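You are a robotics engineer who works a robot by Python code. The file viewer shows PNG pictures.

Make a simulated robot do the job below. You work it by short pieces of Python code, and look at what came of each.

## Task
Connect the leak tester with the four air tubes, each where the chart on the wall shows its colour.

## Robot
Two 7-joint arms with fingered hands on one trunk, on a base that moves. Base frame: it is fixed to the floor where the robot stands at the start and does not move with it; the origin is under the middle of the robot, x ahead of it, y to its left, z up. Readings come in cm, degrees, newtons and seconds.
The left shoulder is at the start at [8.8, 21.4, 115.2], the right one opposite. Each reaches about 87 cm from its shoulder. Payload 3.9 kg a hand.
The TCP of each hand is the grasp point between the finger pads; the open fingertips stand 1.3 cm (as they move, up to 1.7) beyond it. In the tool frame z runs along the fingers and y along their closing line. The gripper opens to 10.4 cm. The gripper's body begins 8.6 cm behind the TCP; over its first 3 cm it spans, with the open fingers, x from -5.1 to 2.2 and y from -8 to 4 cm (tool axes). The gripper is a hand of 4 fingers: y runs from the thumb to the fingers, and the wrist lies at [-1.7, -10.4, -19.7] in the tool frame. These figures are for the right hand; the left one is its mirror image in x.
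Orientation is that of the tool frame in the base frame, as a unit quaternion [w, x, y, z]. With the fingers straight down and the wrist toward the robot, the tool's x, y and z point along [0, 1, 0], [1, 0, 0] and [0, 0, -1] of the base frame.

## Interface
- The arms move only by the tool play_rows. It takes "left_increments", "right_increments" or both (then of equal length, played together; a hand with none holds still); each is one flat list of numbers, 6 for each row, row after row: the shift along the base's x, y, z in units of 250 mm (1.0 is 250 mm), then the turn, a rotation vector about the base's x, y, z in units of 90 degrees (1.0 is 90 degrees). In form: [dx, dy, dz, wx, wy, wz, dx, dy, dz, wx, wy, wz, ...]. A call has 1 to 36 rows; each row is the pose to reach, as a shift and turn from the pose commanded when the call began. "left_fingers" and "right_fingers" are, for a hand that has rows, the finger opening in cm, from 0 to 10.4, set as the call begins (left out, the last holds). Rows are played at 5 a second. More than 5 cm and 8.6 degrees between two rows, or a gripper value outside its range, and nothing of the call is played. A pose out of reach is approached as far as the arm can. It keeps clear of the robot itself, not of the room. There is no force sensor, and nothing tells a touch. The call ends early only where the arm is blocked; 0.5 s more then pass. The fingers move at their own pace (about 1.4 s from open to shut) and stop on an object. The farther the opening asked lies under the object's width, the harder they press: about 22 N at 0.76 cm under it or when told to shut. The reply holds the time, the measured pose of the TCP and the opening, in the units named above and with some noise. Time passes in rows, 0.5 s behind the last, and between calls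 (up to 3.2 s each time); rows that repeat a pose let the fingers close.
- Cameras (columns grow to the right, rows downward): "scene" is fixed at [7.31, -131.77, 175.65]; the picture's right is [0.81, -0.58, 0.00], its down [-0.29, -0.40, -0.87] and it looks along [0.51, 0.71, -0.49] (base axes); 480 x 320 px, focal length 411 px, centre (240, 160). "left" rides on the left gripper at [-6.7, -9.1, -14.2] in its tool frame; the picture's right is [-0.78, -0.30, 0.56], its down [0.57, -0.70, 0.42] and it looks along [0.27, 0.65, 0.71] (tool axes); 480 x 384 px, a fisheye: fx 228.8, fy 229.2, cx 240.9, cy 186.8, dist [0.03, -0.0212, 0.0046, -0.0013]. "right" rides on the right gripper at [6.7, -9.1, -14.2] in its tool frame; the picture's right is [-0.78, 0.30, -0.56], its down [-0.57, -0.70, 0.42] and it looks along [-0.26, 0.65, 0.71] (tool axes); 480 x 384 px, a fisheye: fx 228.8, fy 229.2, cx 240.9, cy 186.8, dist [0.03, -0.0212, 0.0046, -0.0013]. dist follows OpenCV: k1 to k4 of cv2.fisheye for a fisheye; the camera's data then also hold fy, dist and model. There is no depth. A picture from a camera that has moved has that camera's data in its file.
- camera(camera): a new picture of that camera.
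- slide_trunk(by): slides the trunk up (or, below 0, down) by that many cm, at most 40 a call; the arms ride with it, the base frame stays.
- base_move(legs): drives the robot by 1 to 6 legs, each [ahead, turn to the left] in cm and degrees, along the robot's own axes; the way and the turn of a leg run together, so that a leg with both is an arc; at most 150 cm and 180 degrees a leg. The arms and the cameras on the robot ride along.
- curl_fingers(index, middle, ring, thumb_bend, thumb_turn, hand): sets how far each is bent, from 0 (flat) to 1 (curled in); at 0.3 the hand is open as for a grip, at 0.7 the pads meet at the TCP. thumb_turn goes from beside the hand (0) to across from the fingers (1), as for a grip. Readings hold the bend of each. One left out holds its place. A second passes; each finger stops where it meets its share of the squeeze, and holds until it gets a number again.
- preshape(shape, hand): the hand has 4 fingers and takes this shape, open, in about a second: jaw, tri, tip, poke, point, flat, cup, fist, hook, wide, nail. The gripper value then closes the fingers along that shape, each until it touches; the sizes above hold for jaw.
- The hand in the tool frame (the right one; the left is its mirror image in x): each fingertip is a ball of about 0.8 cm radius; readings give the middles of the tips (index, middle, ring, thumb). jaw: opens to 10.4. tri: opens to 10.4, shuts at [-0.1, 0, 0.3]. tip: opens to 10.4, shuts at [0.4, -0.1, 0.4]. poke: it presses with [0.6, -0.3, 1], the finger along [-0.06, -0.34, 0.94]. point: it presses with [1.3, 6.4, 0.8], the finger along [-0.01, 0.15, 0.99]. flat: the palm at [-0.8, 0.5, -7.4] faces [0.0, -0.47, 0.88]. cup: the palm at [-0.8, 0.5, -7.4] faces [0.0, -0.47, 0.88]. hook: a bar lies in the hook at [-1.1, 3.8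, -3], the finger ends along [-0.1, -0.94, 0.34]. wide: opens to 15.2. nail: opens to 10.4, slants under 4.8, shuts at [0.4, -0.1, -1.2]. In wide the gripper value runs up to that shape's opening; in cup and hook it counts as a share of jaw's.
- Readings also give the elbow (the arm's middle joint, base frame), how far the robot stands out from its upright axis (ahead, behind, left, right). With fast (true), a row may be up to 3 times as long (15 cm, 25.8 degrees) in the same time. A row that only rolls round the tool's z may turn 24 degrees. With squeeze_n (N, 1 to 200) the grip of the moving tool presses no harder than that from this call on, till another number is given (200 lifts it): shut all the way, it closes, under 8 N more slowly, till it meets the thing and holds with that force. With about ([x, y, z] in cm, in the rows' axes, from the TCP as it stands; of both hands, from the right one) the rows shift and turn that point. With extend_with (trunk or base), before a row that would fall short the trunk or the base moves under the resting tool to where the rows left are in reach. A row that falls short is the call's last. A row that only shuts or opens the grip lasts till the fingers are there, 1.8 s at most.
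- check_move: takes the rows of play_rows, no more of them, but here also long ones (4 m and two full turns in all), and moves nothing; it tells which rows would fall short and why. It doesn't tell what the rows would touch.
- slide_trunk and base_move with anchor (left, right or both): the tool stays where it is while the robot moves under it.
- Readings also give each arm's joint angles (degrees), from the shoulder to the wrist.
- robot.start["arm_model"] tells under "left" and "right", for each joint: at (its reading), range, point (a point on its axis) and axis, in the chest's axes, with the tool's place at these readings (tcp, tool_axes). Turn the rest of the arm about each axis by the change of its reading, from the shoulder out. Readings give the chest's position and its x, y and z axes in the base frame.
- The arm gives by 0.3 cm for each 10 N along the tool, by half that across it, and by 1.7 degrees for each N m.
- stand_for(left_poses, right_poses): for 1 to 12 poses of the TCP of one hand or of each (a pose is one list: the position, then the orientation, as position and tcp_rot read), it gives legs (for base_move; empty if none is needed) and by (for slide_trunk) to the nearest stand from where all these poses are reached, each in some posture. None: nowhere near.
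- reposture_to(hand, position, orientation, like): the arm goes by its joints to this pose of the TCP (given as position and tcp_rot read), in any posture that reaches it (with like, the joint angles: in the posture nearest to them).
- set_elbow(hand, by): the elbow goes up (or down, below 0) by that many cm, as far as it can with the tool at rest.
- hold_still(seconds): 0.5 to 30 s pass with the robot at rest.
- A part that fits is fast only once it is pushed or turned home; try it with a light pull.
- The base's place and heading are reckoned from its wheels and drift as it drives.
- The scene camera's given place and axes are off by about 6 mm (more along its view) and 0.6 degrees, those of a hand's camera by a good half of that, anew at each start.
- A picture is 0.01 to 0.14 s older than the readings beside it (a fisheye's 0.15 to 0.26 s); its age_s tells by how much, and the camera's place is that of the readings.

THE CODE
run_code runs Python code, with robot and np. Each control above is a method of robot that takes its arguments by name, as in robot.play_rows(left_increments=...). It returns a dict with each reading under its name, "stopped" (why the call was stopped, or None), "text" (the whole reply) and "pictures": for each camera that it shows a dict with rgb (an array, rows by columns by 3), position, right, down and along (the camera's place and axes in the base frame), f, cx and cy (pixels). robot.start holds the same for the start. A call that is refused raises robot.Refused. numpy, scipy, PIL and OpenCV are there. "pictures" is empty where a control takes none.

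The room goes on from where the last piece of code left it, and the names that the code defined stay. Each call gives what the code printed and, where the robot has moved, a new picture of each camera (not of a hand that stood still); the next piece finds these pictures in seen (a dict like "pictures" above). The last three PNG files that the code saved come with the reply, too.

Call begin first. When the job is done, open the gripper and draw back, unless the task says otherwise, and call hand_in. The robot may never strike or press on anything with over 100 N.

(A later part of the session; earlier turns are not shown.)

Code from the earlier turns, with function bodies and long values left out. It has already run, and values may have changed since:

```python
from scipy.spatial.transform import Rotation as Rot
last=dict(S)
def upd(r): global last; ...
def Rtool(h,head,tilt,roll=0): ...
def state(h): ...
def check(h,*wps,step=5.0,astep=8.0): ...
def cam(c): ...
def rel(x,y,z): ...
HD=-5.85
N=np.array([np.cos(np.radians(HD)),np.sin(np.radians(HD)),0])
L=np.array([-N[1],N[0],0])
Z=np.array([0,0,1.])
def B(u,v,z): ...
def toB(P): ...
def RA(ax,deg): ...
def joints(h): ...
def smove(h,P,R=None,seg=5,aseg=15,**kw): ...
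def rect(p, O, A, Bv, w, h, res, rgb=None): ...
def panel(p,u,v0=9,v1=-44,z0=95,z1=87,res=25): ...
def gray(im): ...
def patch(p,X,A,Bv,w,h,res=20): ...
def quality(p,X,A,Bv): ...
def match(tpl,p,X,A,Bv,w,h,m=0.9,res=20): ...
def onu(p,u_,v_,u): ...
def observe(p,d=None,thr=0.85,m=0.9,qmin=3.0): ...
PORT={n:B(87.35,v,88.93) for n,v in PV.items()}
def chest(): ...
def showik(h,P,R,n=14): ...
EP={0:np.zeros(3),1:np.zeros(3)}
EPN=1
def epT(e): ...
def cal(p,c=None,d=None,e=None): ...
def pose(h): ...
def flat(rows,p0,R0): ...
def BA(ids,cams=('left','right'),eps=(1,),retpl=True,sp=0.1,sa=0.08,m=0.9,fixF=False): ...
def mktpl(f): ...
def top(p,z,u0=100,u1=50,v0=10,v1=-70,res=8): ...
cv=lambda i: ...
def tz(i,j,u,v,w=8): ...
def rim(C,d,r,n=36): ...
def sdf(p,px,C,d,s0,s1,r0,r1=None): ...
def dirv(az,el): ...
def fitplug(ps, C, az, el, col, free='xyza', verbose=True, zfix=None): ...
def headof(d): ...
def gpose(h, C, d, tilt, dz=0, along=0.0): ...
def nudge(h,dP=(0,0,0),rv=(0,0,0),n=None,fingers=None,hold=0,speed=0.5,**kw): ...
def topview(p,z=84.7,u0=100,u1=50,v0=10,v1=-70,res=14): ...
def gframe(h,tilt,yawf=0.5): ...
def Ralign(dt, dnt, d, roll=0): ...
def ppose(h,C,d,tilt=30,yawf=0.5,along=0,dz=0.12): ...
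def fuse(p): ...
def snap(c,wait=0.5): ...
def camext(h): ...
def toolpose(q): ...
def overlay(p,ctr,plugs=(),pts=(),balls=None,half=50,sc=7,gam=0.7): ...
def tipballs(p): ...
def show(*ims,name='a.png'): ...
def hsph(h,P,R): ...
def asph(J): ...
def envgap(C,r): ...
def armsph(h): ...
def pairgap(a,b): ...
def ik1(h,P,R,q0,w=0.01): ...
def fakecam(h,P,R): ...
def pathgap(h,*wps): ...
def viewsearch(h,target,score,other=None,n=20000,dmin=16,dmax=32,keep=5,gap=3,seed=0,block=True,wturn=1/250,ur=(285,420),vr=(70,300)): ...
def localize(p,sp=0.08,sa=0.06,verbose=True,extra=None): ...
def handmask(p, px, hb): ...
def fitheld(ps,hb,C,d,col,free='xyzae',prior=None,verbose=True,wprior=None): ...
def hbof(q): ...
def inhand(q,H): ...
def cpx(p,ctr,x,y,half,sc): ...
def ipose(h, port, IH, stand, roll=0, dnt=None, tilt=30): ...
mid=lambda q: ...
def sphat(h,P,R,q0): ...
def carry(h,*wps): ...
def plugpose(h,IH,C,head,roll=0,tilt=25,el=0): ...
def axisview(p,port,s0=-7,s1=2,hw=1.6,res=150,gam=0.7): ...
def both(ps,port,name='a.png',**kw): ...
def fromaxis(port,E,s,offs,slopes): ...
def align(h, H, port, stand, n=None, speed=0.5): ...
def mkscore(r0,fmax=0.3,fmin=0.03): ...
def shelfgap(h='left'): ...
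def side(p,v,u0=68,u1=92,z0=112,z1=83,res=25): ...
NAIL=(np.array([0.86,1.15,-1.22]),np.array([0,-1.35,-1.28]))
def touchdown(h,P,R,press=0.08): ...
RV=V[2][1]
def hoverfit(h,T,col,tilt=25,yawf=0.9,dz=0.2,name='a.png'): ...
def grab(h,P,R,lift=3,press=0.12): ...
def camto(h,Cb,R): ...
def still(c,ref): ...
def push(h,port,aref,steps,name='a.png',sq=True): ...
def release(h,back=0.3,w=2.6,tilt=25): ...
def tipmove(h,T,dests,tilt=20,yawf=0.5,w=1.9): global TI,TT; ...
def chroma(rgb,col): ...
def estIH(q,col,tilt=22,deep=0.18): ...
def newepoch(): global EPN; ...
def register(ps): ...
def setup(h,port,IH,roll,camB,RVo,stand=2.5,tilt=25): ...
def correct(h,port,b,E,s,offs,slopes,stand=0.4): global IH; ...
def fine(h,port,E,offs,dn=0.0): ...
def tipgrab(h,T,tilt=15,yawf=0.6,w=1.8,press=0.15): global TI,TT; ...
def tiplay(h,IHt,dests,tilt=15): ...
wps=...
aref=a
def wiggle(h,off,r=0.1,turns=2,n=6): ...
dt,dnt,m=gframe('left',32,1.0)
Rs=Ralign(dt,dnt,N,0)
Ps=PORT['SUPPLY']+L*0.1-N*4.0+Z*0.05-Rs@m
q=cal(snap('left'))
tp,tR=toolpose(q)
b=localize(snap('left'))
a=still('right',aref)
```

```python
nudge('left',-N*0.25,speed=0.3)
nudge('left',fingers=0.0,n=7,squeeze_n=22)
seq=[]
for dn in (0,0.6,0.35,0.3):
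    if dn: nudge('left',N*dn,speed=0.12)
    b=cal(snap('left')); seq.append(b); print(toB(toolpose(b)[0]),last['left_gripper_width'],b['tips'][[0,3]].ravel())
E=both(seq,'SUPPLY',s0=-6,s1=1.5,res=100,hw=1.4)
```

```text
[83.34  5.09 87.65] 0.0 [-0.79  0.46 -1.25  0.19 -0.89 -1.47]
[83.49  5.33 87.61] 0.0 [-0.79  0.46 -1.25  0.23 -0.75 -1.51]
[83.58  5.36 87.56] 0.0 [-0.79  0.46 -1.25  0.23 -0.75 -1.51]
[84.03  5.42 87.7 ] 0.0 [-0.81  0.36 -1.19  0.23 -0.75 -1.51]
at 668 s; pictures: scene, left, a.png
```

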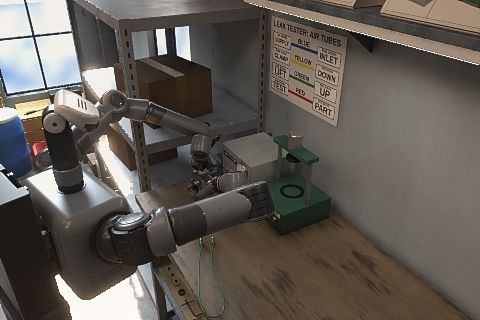

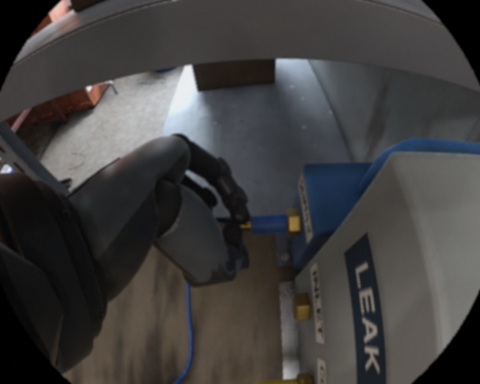

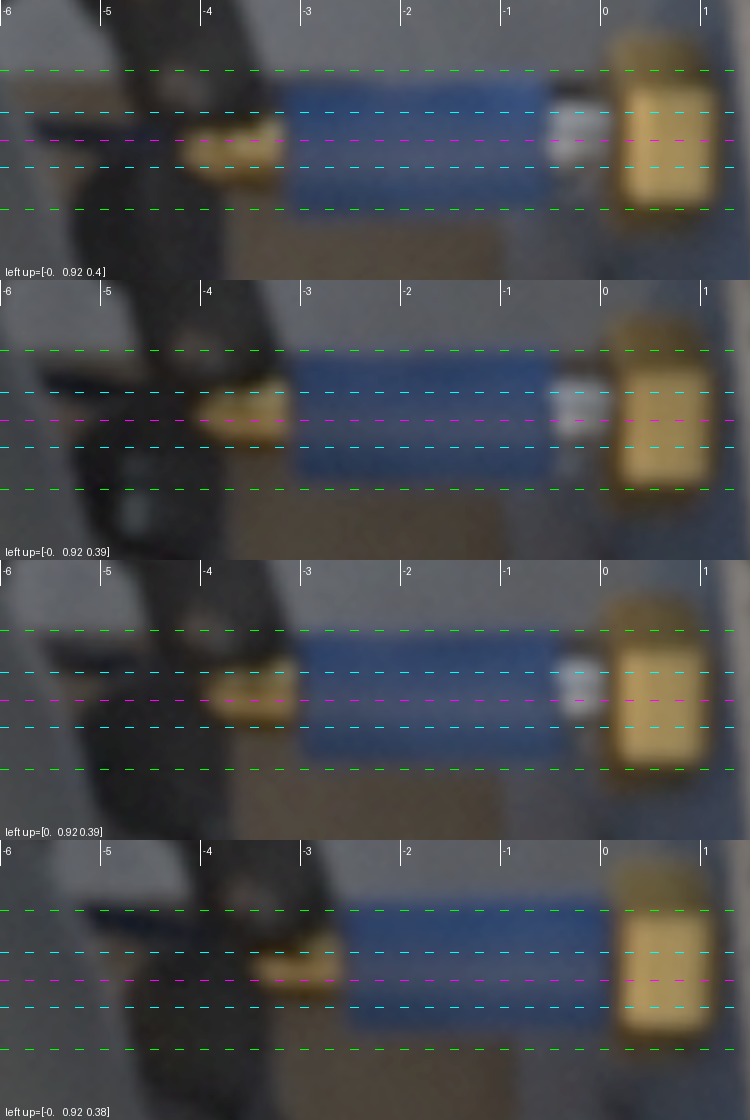

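```python
seq=[]
for dn in (0.15,-0.7,-0.3):
    nudge('left',N*dn,speed=0.15)
    b=cal(snap('left')); seq.append(b); print(toB(toolpose(b)[0]),last['left_gripper_width'],b['tips'][[0,3]].ravel())
nudge('left',N*0.2,speed=0.2); nudge('left',fingers=2.2,n=5)
nudge('left',Z*2.2-L*0.8-N*0.5,speed=0.6); nudge('left',Z*1.5-L*3-N*3,speed=1)
b=localize(snap('left')); seq.append(b)
E=both(seq,'SUPPLY',s0=-6,s1=1.5,res=100,hw=1.3)
smove('right',camto('right',B(82.5,-42,101),RV),RV,seg=10)
smove('right',B(71,-54,102),RV,seg=12)
smove('left',B(69,-10,96),Rtool('left',HD-15,20),seg=8)
pa=localize(snap('left')); show(topview(pa,z=84.5,u0=90,u1=55,v0=8,v1=-40,res=20),name='b.png')
```

```text
[84.03  5.46 87.73] 0.0 [-0.84  0.51 -1.16  0.32 -0.74 -1.62]
[84.    5.31 87.64] 0.0 [-0.81  0.41 -1.15  0.31 -0.6  -1.57]
[83.92  5.3  87.67] 0.0 [-0.68  0.33 -1.23  0.16 -0.59 -1.53]
loc left [ 0.13  0.08  0.1  -0.01  0.01  0.01] ['SUPPLY', 'INLET', 'CLAMP'] rms 0.06
right p=[ 66.38 -36.66  97.07] w=2.33 q=[  90.   81. -119.  112.    1.   50. -102.] elbow=[ 51. -80. 120.] chestz=112.36 gap 59.6
right p=[ 64.95 -60.92 101.96] w=2.33 q=[  88.  109. -120.  100.  -13.   87. -103.] elbow=[ 38. -87. 122.] chestz=112.39 gap 67.5
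left p=[ 67.79 -16.67  95.98] w=2.34 q=[ 130.   60. -124.  119. -101.   70.  -33.] elbow=[ 40.  -1. 134.] chestz=112.53 gap 15.7
loc left [ 0.07  0.07 -0.07  0.02  0.    0.02] ['SUPPLY', 'INLET', 'CLAMP', 'LIFT', 'TEST', 'logo', 'gauge'] rms 0.05
at 688 s; pictures: scene, right, left, a.png, b.png
```

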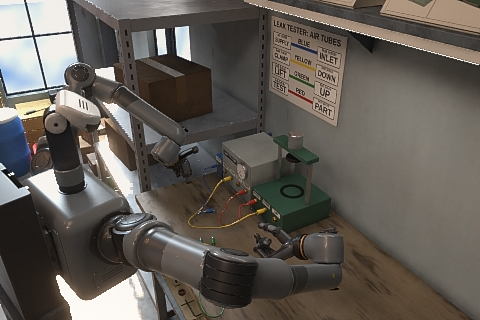

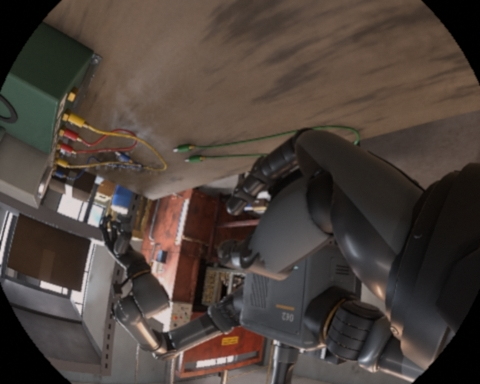

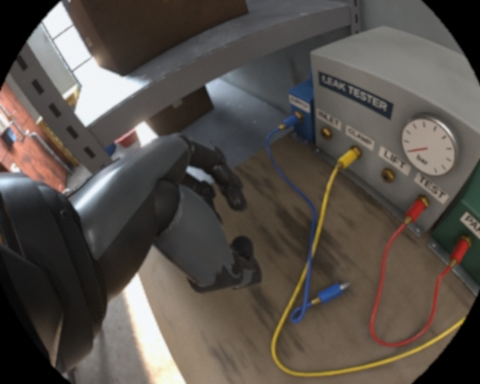

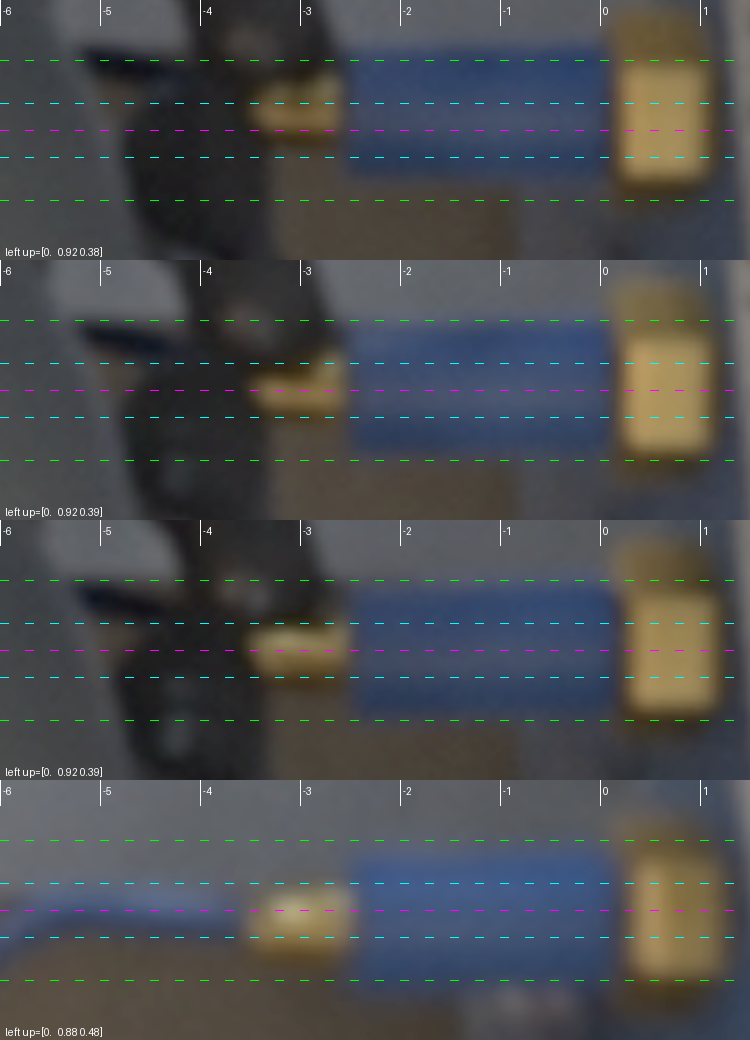

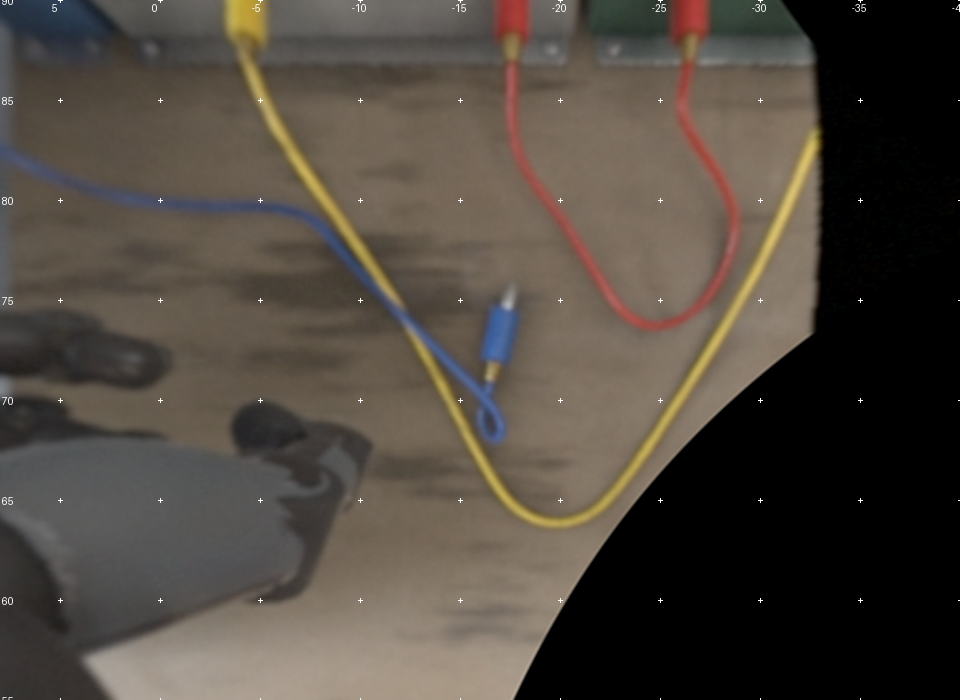

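```python
q=localize(snap('left'))
Tb=fitplug([q],B(73.4,-17.0,84.68),HD-10,0,'blue','xya')
print(toB(Tb[0]),headof(Tb[1])-HD)
show(topview(q,84.7,86,56,4,-40,22),name='a.png')
from PIL import Image
Image.fromarray(q['rgb']).resize((960,768),Image.LANCZOS).save('b.png')
```

```text
loc left [ 0.09  0.07 -0.02  0.01  0.    0.02] ['SUPPLY', 'INLET', 'CLAMP', 'LIFT', 'TEST', 'logo', 'gauge'] rms 0.04
blue B [ 73.23 -17.03  84.68] head -12.0 el 0.0 hl 1.27 r 0.68 rms 0.09
[ 73.23 -17.03  84.68] -12.04721100011796
at 689 s; pictures: scene, a.png, b.png
```

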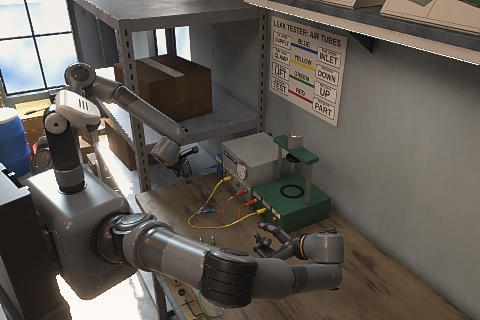

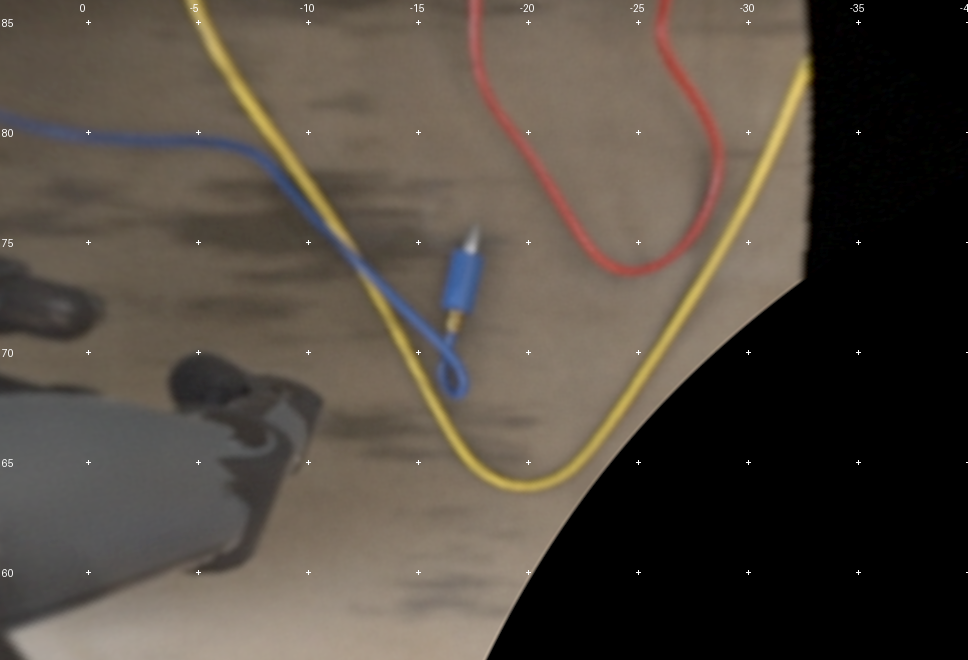

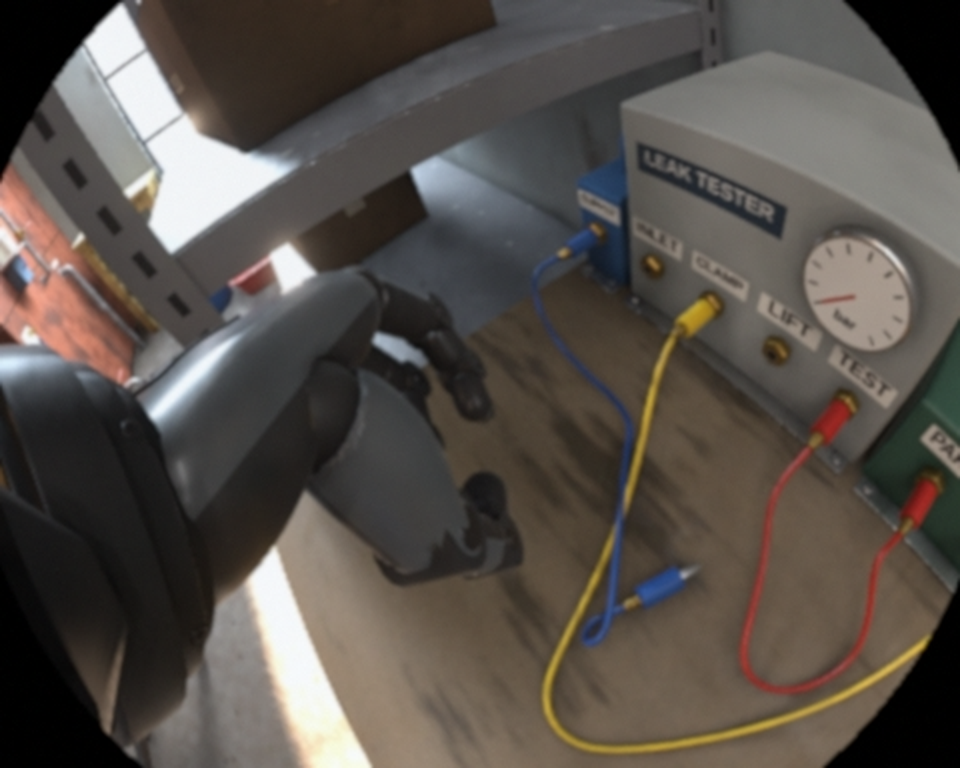

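```python
TI,TT=NAIL
T,P,R,q=hoverfit('left',Tb,'blue',tilt=26,yawf=0.9)
print(state('left'))
# predicted tip places at the grasp
tp,tR=toolpose(q)
for nm,t in zip(['idx','mid','ring','thumb'],q['tips']): print(nm,toB(P+R@t))
show(topview(q,84.7,82,62,-6,-28,30),overlay(q,T[0],[T],half=70,sc=4))
```

```text
left p=[ 68.09 -23.58  87.12] w=2.34 q=[ 117.   38. -118.  106.  -97.   74.   -4.] elbow=[ 49.  -9. 129.] chestz=112.53 gap 14.1
loc left [ 0.04  0.01 -0.08  0.03  0.   -0.  ] ['SUPPLY', 'INLET', 'CLAMP', 'LIFT', 'TEST'] rms 0.04
blue B [ 73.12 -17.    84.68] head -12.1 el 0.0 hl 1.27 r 0.68 rms 0.10
left p=[ 68.09 -23.56  87.14] w=2.34 q=[ 117.   38. -118.  106.  -97.   74.   -4.] elbow=[ 50.  -8. 129.] chestz=112.53
idx [ 73.4  -15.06  84.85]
mid [ 70.41 -17.07  87.29]
ring [ 68.32 -17.63  87.4 ]
thumb [ 72.89 -18.92  84.95]
Traceback (most recent call last):
  File "code111", line 8, in <module>
    show(topview(q,84.7,82,62,-6,-28,30),overlay(q,T[0],[T],half=70,sc=4))
    ~~~~^^^^^^^^^^^^^^^^^^^^^^^^^^^^^^^^^^^^^^^^^^^^^^^^^^^^^^^^^^^^^^^^^^
  File "code35", line 38, in show
    def show(*ims,name='a.png'): Image.fromarray(np.concatenate(ims,1)).save(name)
                                                 ~~~~~~~~~~~~~~^^^^^^^
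ValueError: all the input array dimensions except for the concatenation axis must match exactly, but along dimension 0, the array at index 0 has size 600 and the array at index 1 has size 560
at 691 s; pictures: scene, left
```

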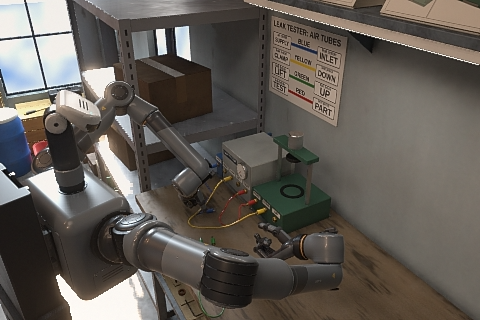

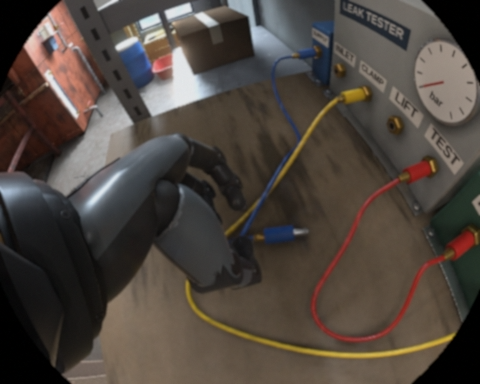

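```python
show(topview(q,84.7,82,62,-6,-28,28),overlay(q,T[0],[T],half=70,sc=4))
Image.fromarray(q['rgb']).crop((180,20,480,300)).resize((1050,980),Image.LANCZOS).save('b.png')
```

```text
at 691 s; pictures: a.png, b.png
```

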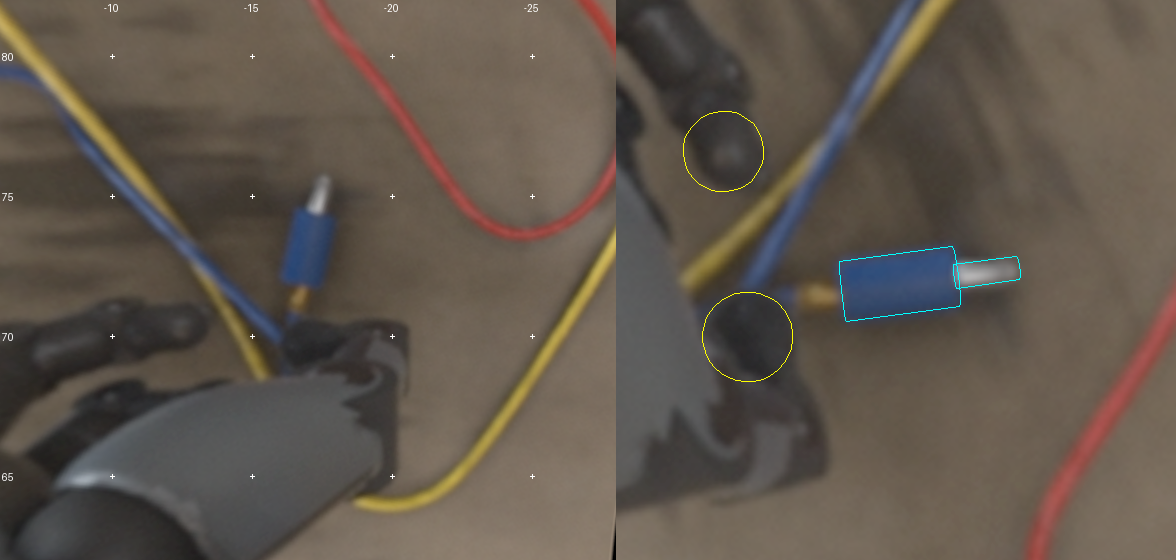

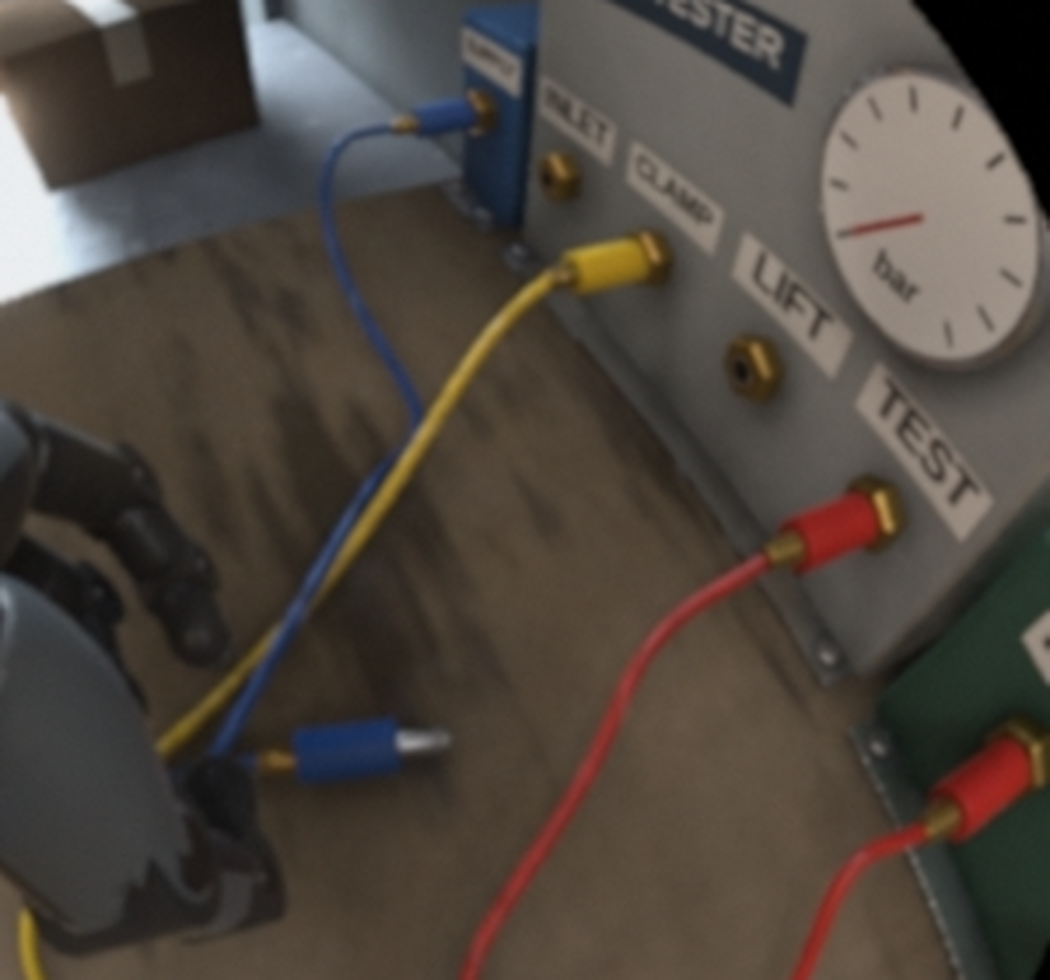

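```python
q2=grab('left',P-T[1]*0.15,R,press=0.15)
print(state('left'))
try:
    print(estIH(q2,'blue'))
except Exception as e: print(e)
```

```text
left p=[ 70.9  -24.32  86.18] w=2.34 q=[ 114.   35. -117.   99.  -97.   74.   -7.] elbow=[ 51.  -9. 127.] chestz=112.53 gap 14.5
left p=[ 71.15 -24.46  84.79] w=2.34 q=[ 113.   33. -119.   98.  -98.   72.   -5.] elbow=[ 50. -10. 127.] chestz=112.54 gap 14.8
down [-0.01  0.08  0.2 ] [array([ 73.3 , -14.95,  84.88]), array([ 72.73, -18.83,  85.12])]
w 0.72 [array([ 73.26, -16.03,  84.97]), array([ 72.53, -18.32,  85.01])]
w 0.53 [-0.85  0.8  -1.08  0.1  -1.49 -1.28]
left p=[ 71.11 -24.29  86.27] w=0.53 q=[ 115.   35. -118.   99.  -96.   73.   -7.] elbow=[ 50.  -9. 127.] chestz=112.63
blue B [ 72.87 -17.04  87.33] head -16.3 el 7.9 rms 0.13
in hand c [-0.13 -0.16 -1.  ] d [-0.89 -0.36  0.28] | vs tips: along -0.23 lateral 0.09 deep(out) 0.25 yaw 1.9
((array([-0.13, -0.16, -1.  ]), array([-0.89, -0.36,  0.28])), (array([ 70.75, -24.38,  87.33]), array([ 0.92, -0.37,  0.14])))
at 701 s; pictures: scene, left, a.png
```

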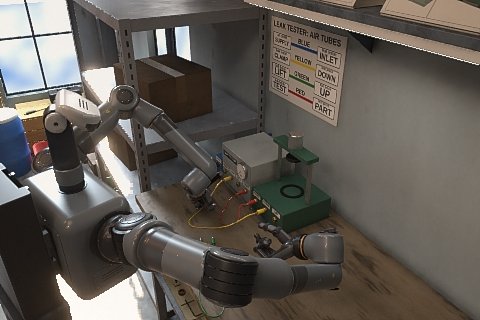

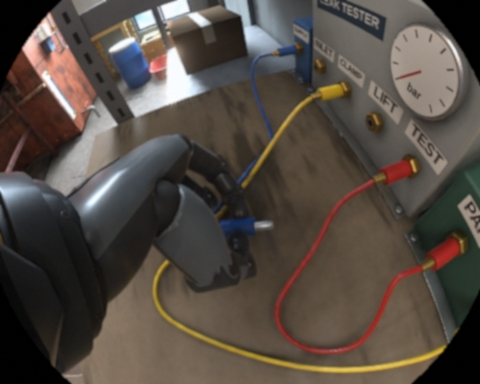

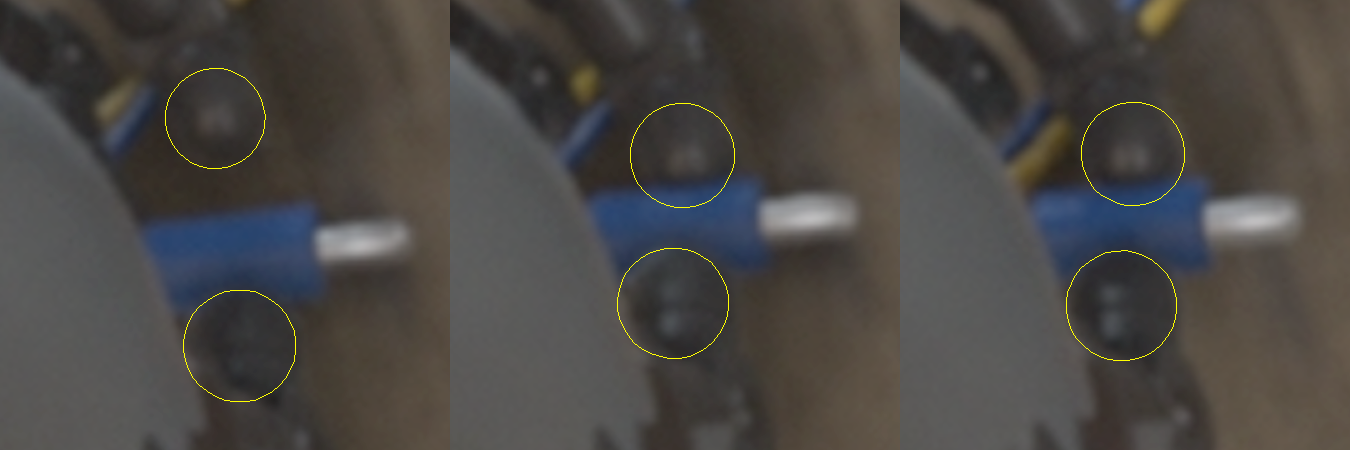

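```python
for i in range(3):
    nudge('left',fingers=0.0,n=2,squeeze_n=15); print(last['left_gripper_width'])
q3=localize(snap('left'),verbose=False)
print(q3['tips'][[0,3]].ravel())
print(estIH(q3,'blue'))
show(overlay(q3,np.mean([b[0] for b in tipballs(q3)],0),half=45,sc=7))
```

```text
0.53
0.53
0.53
[-0.85  0.8  -1.08  0.1  -1.49 -1.28]
blue B [ 72.86 -17.05  87.32] head -16.4 el 7.8 rms 0.13
in hand c [-0.12 -0.16 -1.  ] d [-0.89 -0.36  0.28] | vs tips: along -0.24 lateral 0.09 deep(out) 0.25 yaw 1.8
((array([-0.12, -0.16, -1.  ]), array([-0.89, -0.36,  0.28])), (array([ 70.74, -24.38,  87.32]), array([ 0.92, -0.38,  0.14])))
at 703 s; pictures: scene, a.png
```

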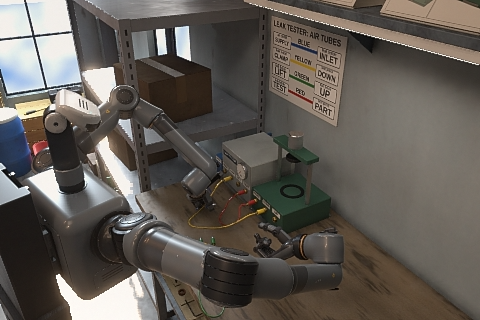

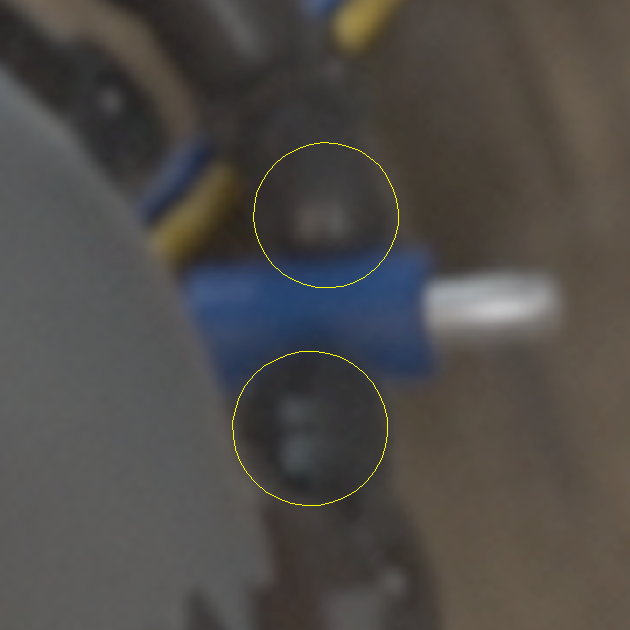

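```python
nudge('left',fingers=0.0,n=4,squeeze_n=22); print(last['left_gripper_width'])
q3=localize(snap('left'),verbose=False); print(q3['tips'][[0,3]].ravel()); print(estIH(q3,'blue'))
IH=(np.array([-0.2,-0.19,-0.97]), unit(np.array([-0.89,-0.34,0.30])))
wps=[plugpose('left',IH,B(73,-15,89.5),-12),plugpose('left',IH,B(76,-5,90.5),-3,-5),ipose('left','INLET',IH,2.5,-10,tilt=25)]
pathgap('left',*wps)
pathgap('left',*wps,ipose('left','INLET',IH,-1.45,-10,tilt=25))
show(overlay(q3,np.mean([b[0] for b in tipballs(q3)],0),half=45,sc=7))
```

```text
0.51
[-0.85  0.8  -1.08  0.1  -1.49 -1.28]
blue B [ 72.86 -17.03  87.32] head -16.4 el 8.3 rms 0.13
in hand c [-0.13 -0.15 -1.  ] d [-0.89 -0.36  0.28] | vs tips: along -0.24 lateral 0.10 deep(out) 0.25 yaw 1.7
((array([-0.13, -0.15, -1.  ]), array([-0.89, -0.36,  0.28])), (array([ 70.75, -24.37,  87.32]), array([ 0.92, -0.37,  0.14])))
Traceback (most recent call last):
  File "code115", line 4, in <module>
    IH=(np.array([-0.2,-0.19,-0.97]), unit(np.array([-0.89,-0.34,0.30])))
                                      ^^^^
NameError: name 'unit' is not defined
at 704 s; pictures: scene
```

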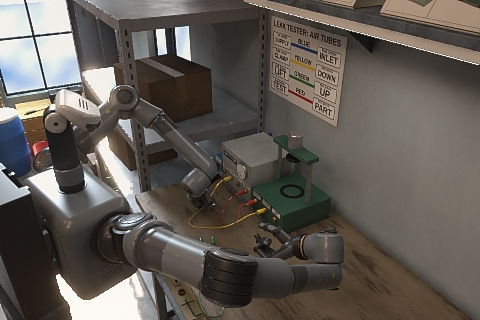

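```python
def unit(x):
    x=np.array(x,float); return x/np.linalg.norm(x)
IH=(np.array([-0.2,-0.19,-0.97]), unit([-0.89,-0.34,0.30]))
wps=[plugpose('left',IH,B(73,-15,89.5),-12),plugpose('left',IH,B(76,-5,90.5),-3,-5),ipose('left','INLET',IH,2.5,-10,tilt=25)]
pathgap('left',*wps)
g=pathgap('left',*wps,ipose('left','INLET',IH,-1.45,-10,tilt=25))
print(g[-4:])
pathgap('right',(camto('right',B(82.5,-40,101),RV),RV))
print(toB(camto('right',B(84,-24,99.5),RV)))
```

```text
path min: hand-env, arm-env, other arm, joint margin, -ik err [ 1.81  3.02 22.27 31.55 -0.  ] end q [  95.   48. -102.   69.  -94.   81.  -39.]
path min: hand-env, arm-env, other arm, joint margin, -ik err [-0.41  3.02 22.27 31.55 -0.  ] end q [  93.   40. -100.   54.  -93.   81.  -45.]
[[ 3.4   4.33 32.92 31.55 -0.  ]
 [ 2.61  3.46 35.62 33.01 -0.  ]
 [ 1.81  3.02 38.57 34.25 -0.  ]
 [-0.41  4.43 39.34 33.82 -0.  ]]
path min: hand-env, arm-env, other arm, joint margin, -ik err [ 5.54 11.49  0.49 33.8  -0.  ] end q [ 65.  77. -88. 108. -16.  50. -86.]
[ 71.49 -11.65  95.47]
at 704 s; pictures: none, as the robot has not moved
```

```python
for roll in (0,-10,-20):
  for tilt in (25,):
    P_,R_=ipose('left','INLET',IH,-1.45,roll,tilt=tilt)
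    sp=hsph('left',P_,R_); g=envgap(*sp); i=np.argsort(g)[:4]
    print(roll,[(int(k),toB(sp[0][k]).round(1).tolist(),round(float(sp[1][k]),1),round(float(g[k]),2)) for k in i])
```

```text
0 [(0, [86.5, -0.9, 88.0], 2.2, -0.41), (4, [86.4, -4.1, 91.6], 2.0, -0.11), (5, [85.3, -5.0, 95.4], 2.6, 0.43), (9, [91.0, -7.7, 104.1], 2.2, 1.31)]
-10 [(0, [86.5, -1.0, 88.0], 2.2, -0.41), (4, [86.4, -3.6, 92.1], 2.0, -0.11), (5, [85.3, -3.8, 96.0], 2.6, 0.43), (6, [82.6, -2.9, 99.2], 4.2, 1.53)]
-20 [(0, [86.5, -1.2, 88.0], 2.2, -0.41), (4, [86.4, -3.1, 92.4], 2.0, -0.11), (5, [85.3, -2.6, 96.3], 2.6, 0.43), (6, [82.6, -1.1, 99.3], 4.2, 1.53)]
at 704 s; pictures: none, as the robot has not moved
```

```python
carry('left',*wps[:2])
g=pathgap('right',(camto('right',B(82.5,-40,101),RV),RV))
if g[:,2].min()>2: smove('right',camto('right',B(82.5,-40,101),RV),RV,seg=10)
a,b,E=setup('left','INLET',IH,-10,B(84,-24,99.5),RV); aref=a
```

```text
left p=[ 71.2  -22.44  88.62] w=0.51 q=[ 116.   37. -117.   96.  -90.   78.  -16.] elbow=[ 50.  -8. 128.] chestz=112.63 gap 14.0
left p=[ 75.05 -12.51  89.65] w=0.5 q=[ 112.   49. -119.   88.  -88.   76.  -27.] elbow=[ 47.  -3. 127.] chestz=112.63 gap 10.7
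path min: hand-env, arm-env, other arm, joint margin, -ik err [ 5.54 11.49 10.9  33.78 -0.  ] end q [ 65.  77. -88. 108. -16.  50. -86.]
right p=[ 66.87 -34.91  96.97] w=2.33 q=[  90.   78. -118.  111.    3.   48. -102.] elbow=[ 52. -79. 120.] chestz=112.53 gap 57.7
left p=[81.75 -9.56 87.7 ] w=0.5 q=[ 104.   44. -118.   68.  -82.   73.  -39.] elbow=[ 49.  -3. 123.] chestz=112.54 gap 9.3
path min: hand-env, arm-env, other arm, joint margin, -ik err [ 2.83  7.11  4.83 36.28 -0.  ] end q [ 77.  49. -95.  90.  -9.  41. -83.]
right p=[ 70.03 -18.8   95.39] w=2.33 q=[  89.   49. -111.   94.   13.   38.  -98.] elbow=[ 60. -67. 117.] chestz=112.35 gap 41.5
loc right [0. 0. 0. 0. 0. 0.] [] rms -1.00
loc left [0. 0. 0. 0. 0. 0.] [] rms -1.00
at 718 s; pictures: scene, right, left, a.png
```

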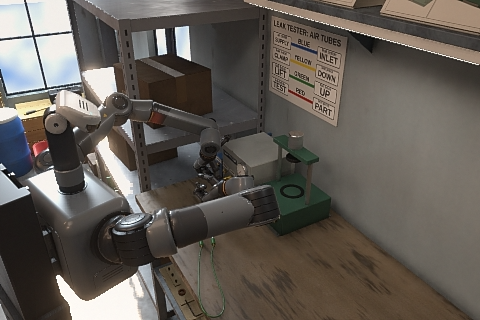

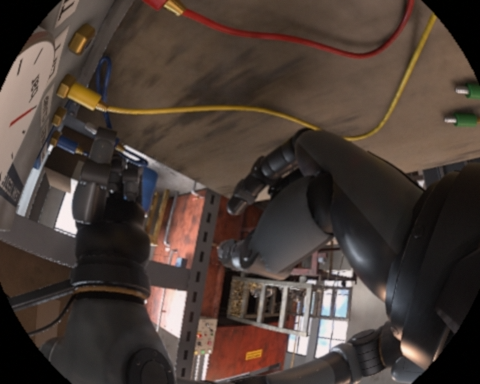

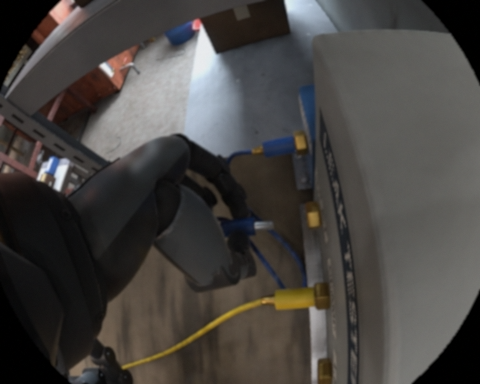

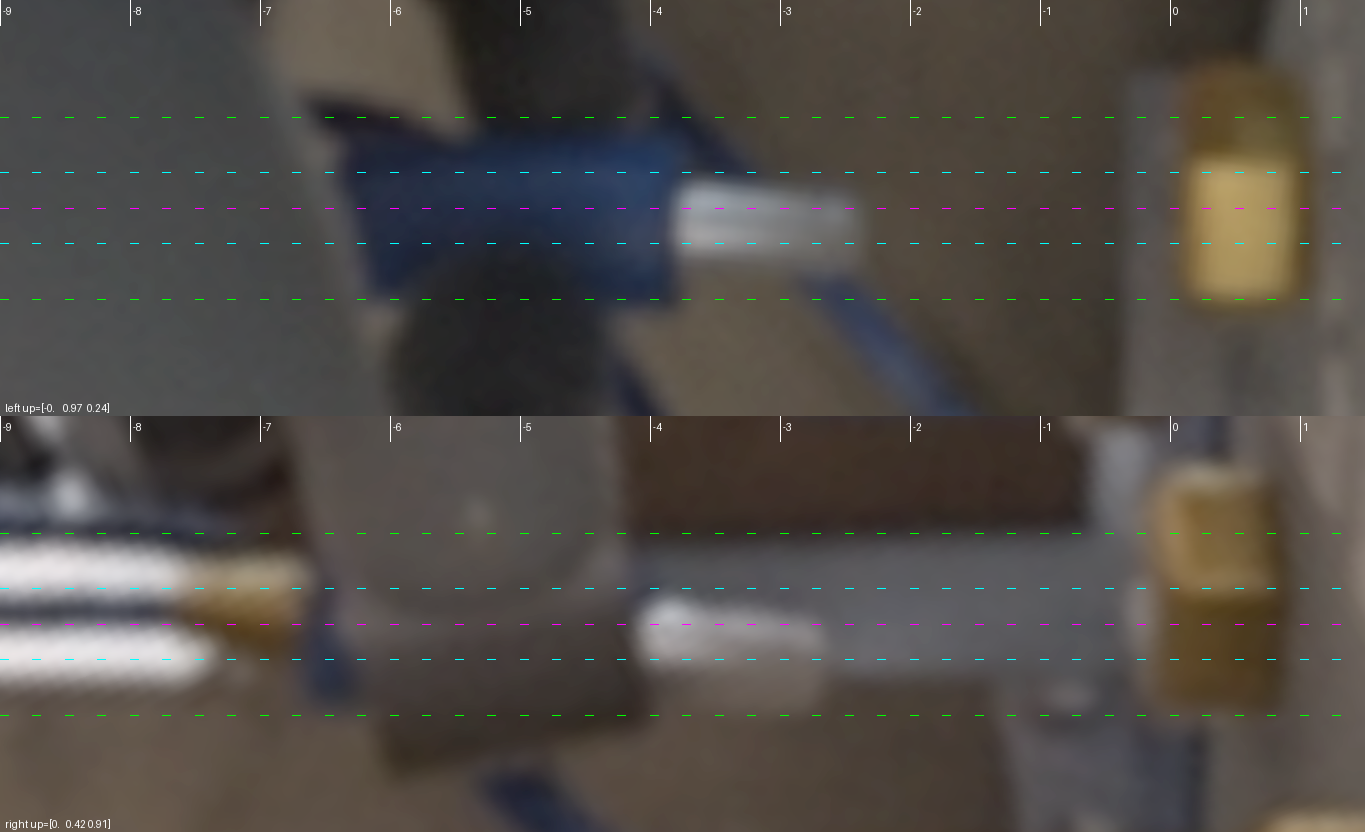

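```python
a,b,E=correct('left','INLET',b,E,-2.47,[-0.35,-0.57],[-0.055,-0.105],stand=0.7); print(IH)
```

```text
tip off v,z [-0.23 -0.52] dir deg [-1.83 -5.78]
in hand c [-0.1  -0.27 -0.92] d [-0.85 -0.34  0.4 ] | vs tips: along -0.15 lateral -0.03 deep(out) 0.36 yaw 2.8
left p=[83.72 -9.68 87.98] w=0.5 q=[ 104.   44. -118.   67.  -83.   69.  -35.] elbow=[ 49.  -4. 123.] chestz=112.35
(array([-0.1 , -0.27, -0.92]), array([-0.85, -0.34,  0.4 ]))
at 719 s; pictures: scene, left, a.png
```

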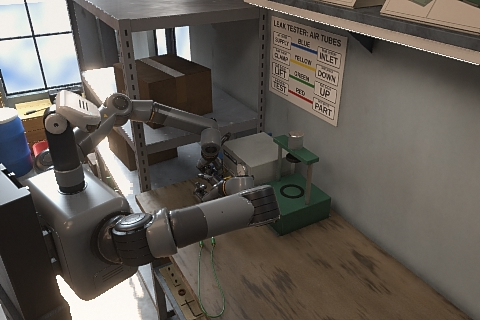

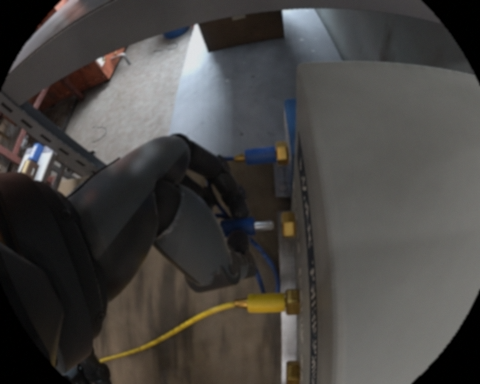

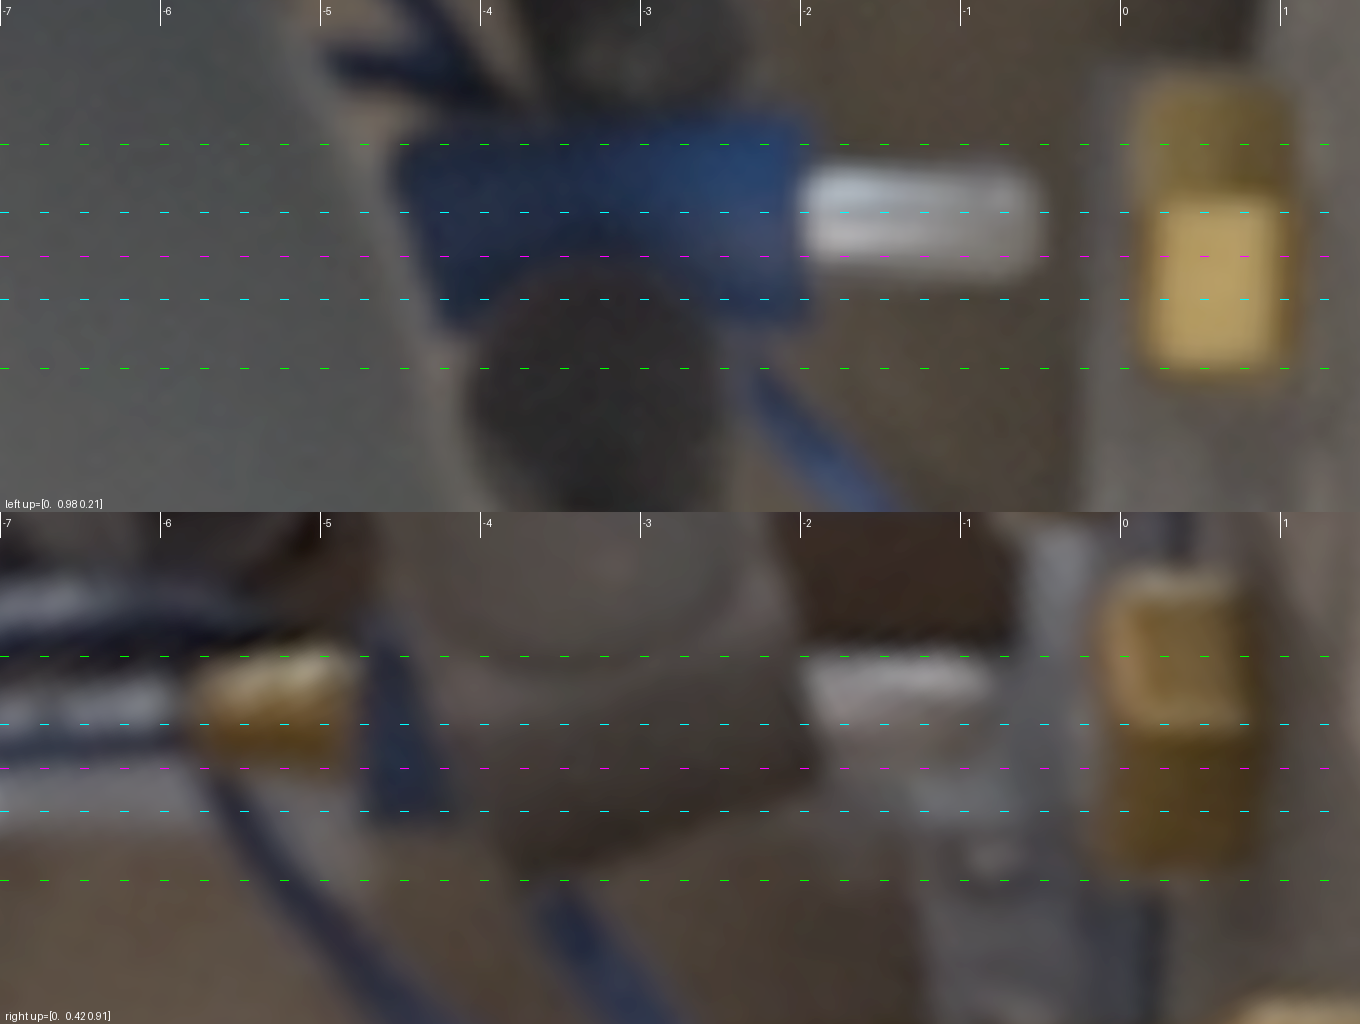

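```python
a,b,E=fine('left','INLET',E,[0.04,0.07],0.45)
import shutil; shutil.copy('a.png','b.png')
a,b,E=fine('left','INLET',E,[0.0,0.0],0.6)
```

```text
shift v,z [-0.03 -0.06]
[84.64 -1.02 88.03] 0.5
shift v,z [-0. -0.]
[85.17 -1.02 87.96] 0.51
at 723 s; pictures: scene, left, b.png, a.png
```

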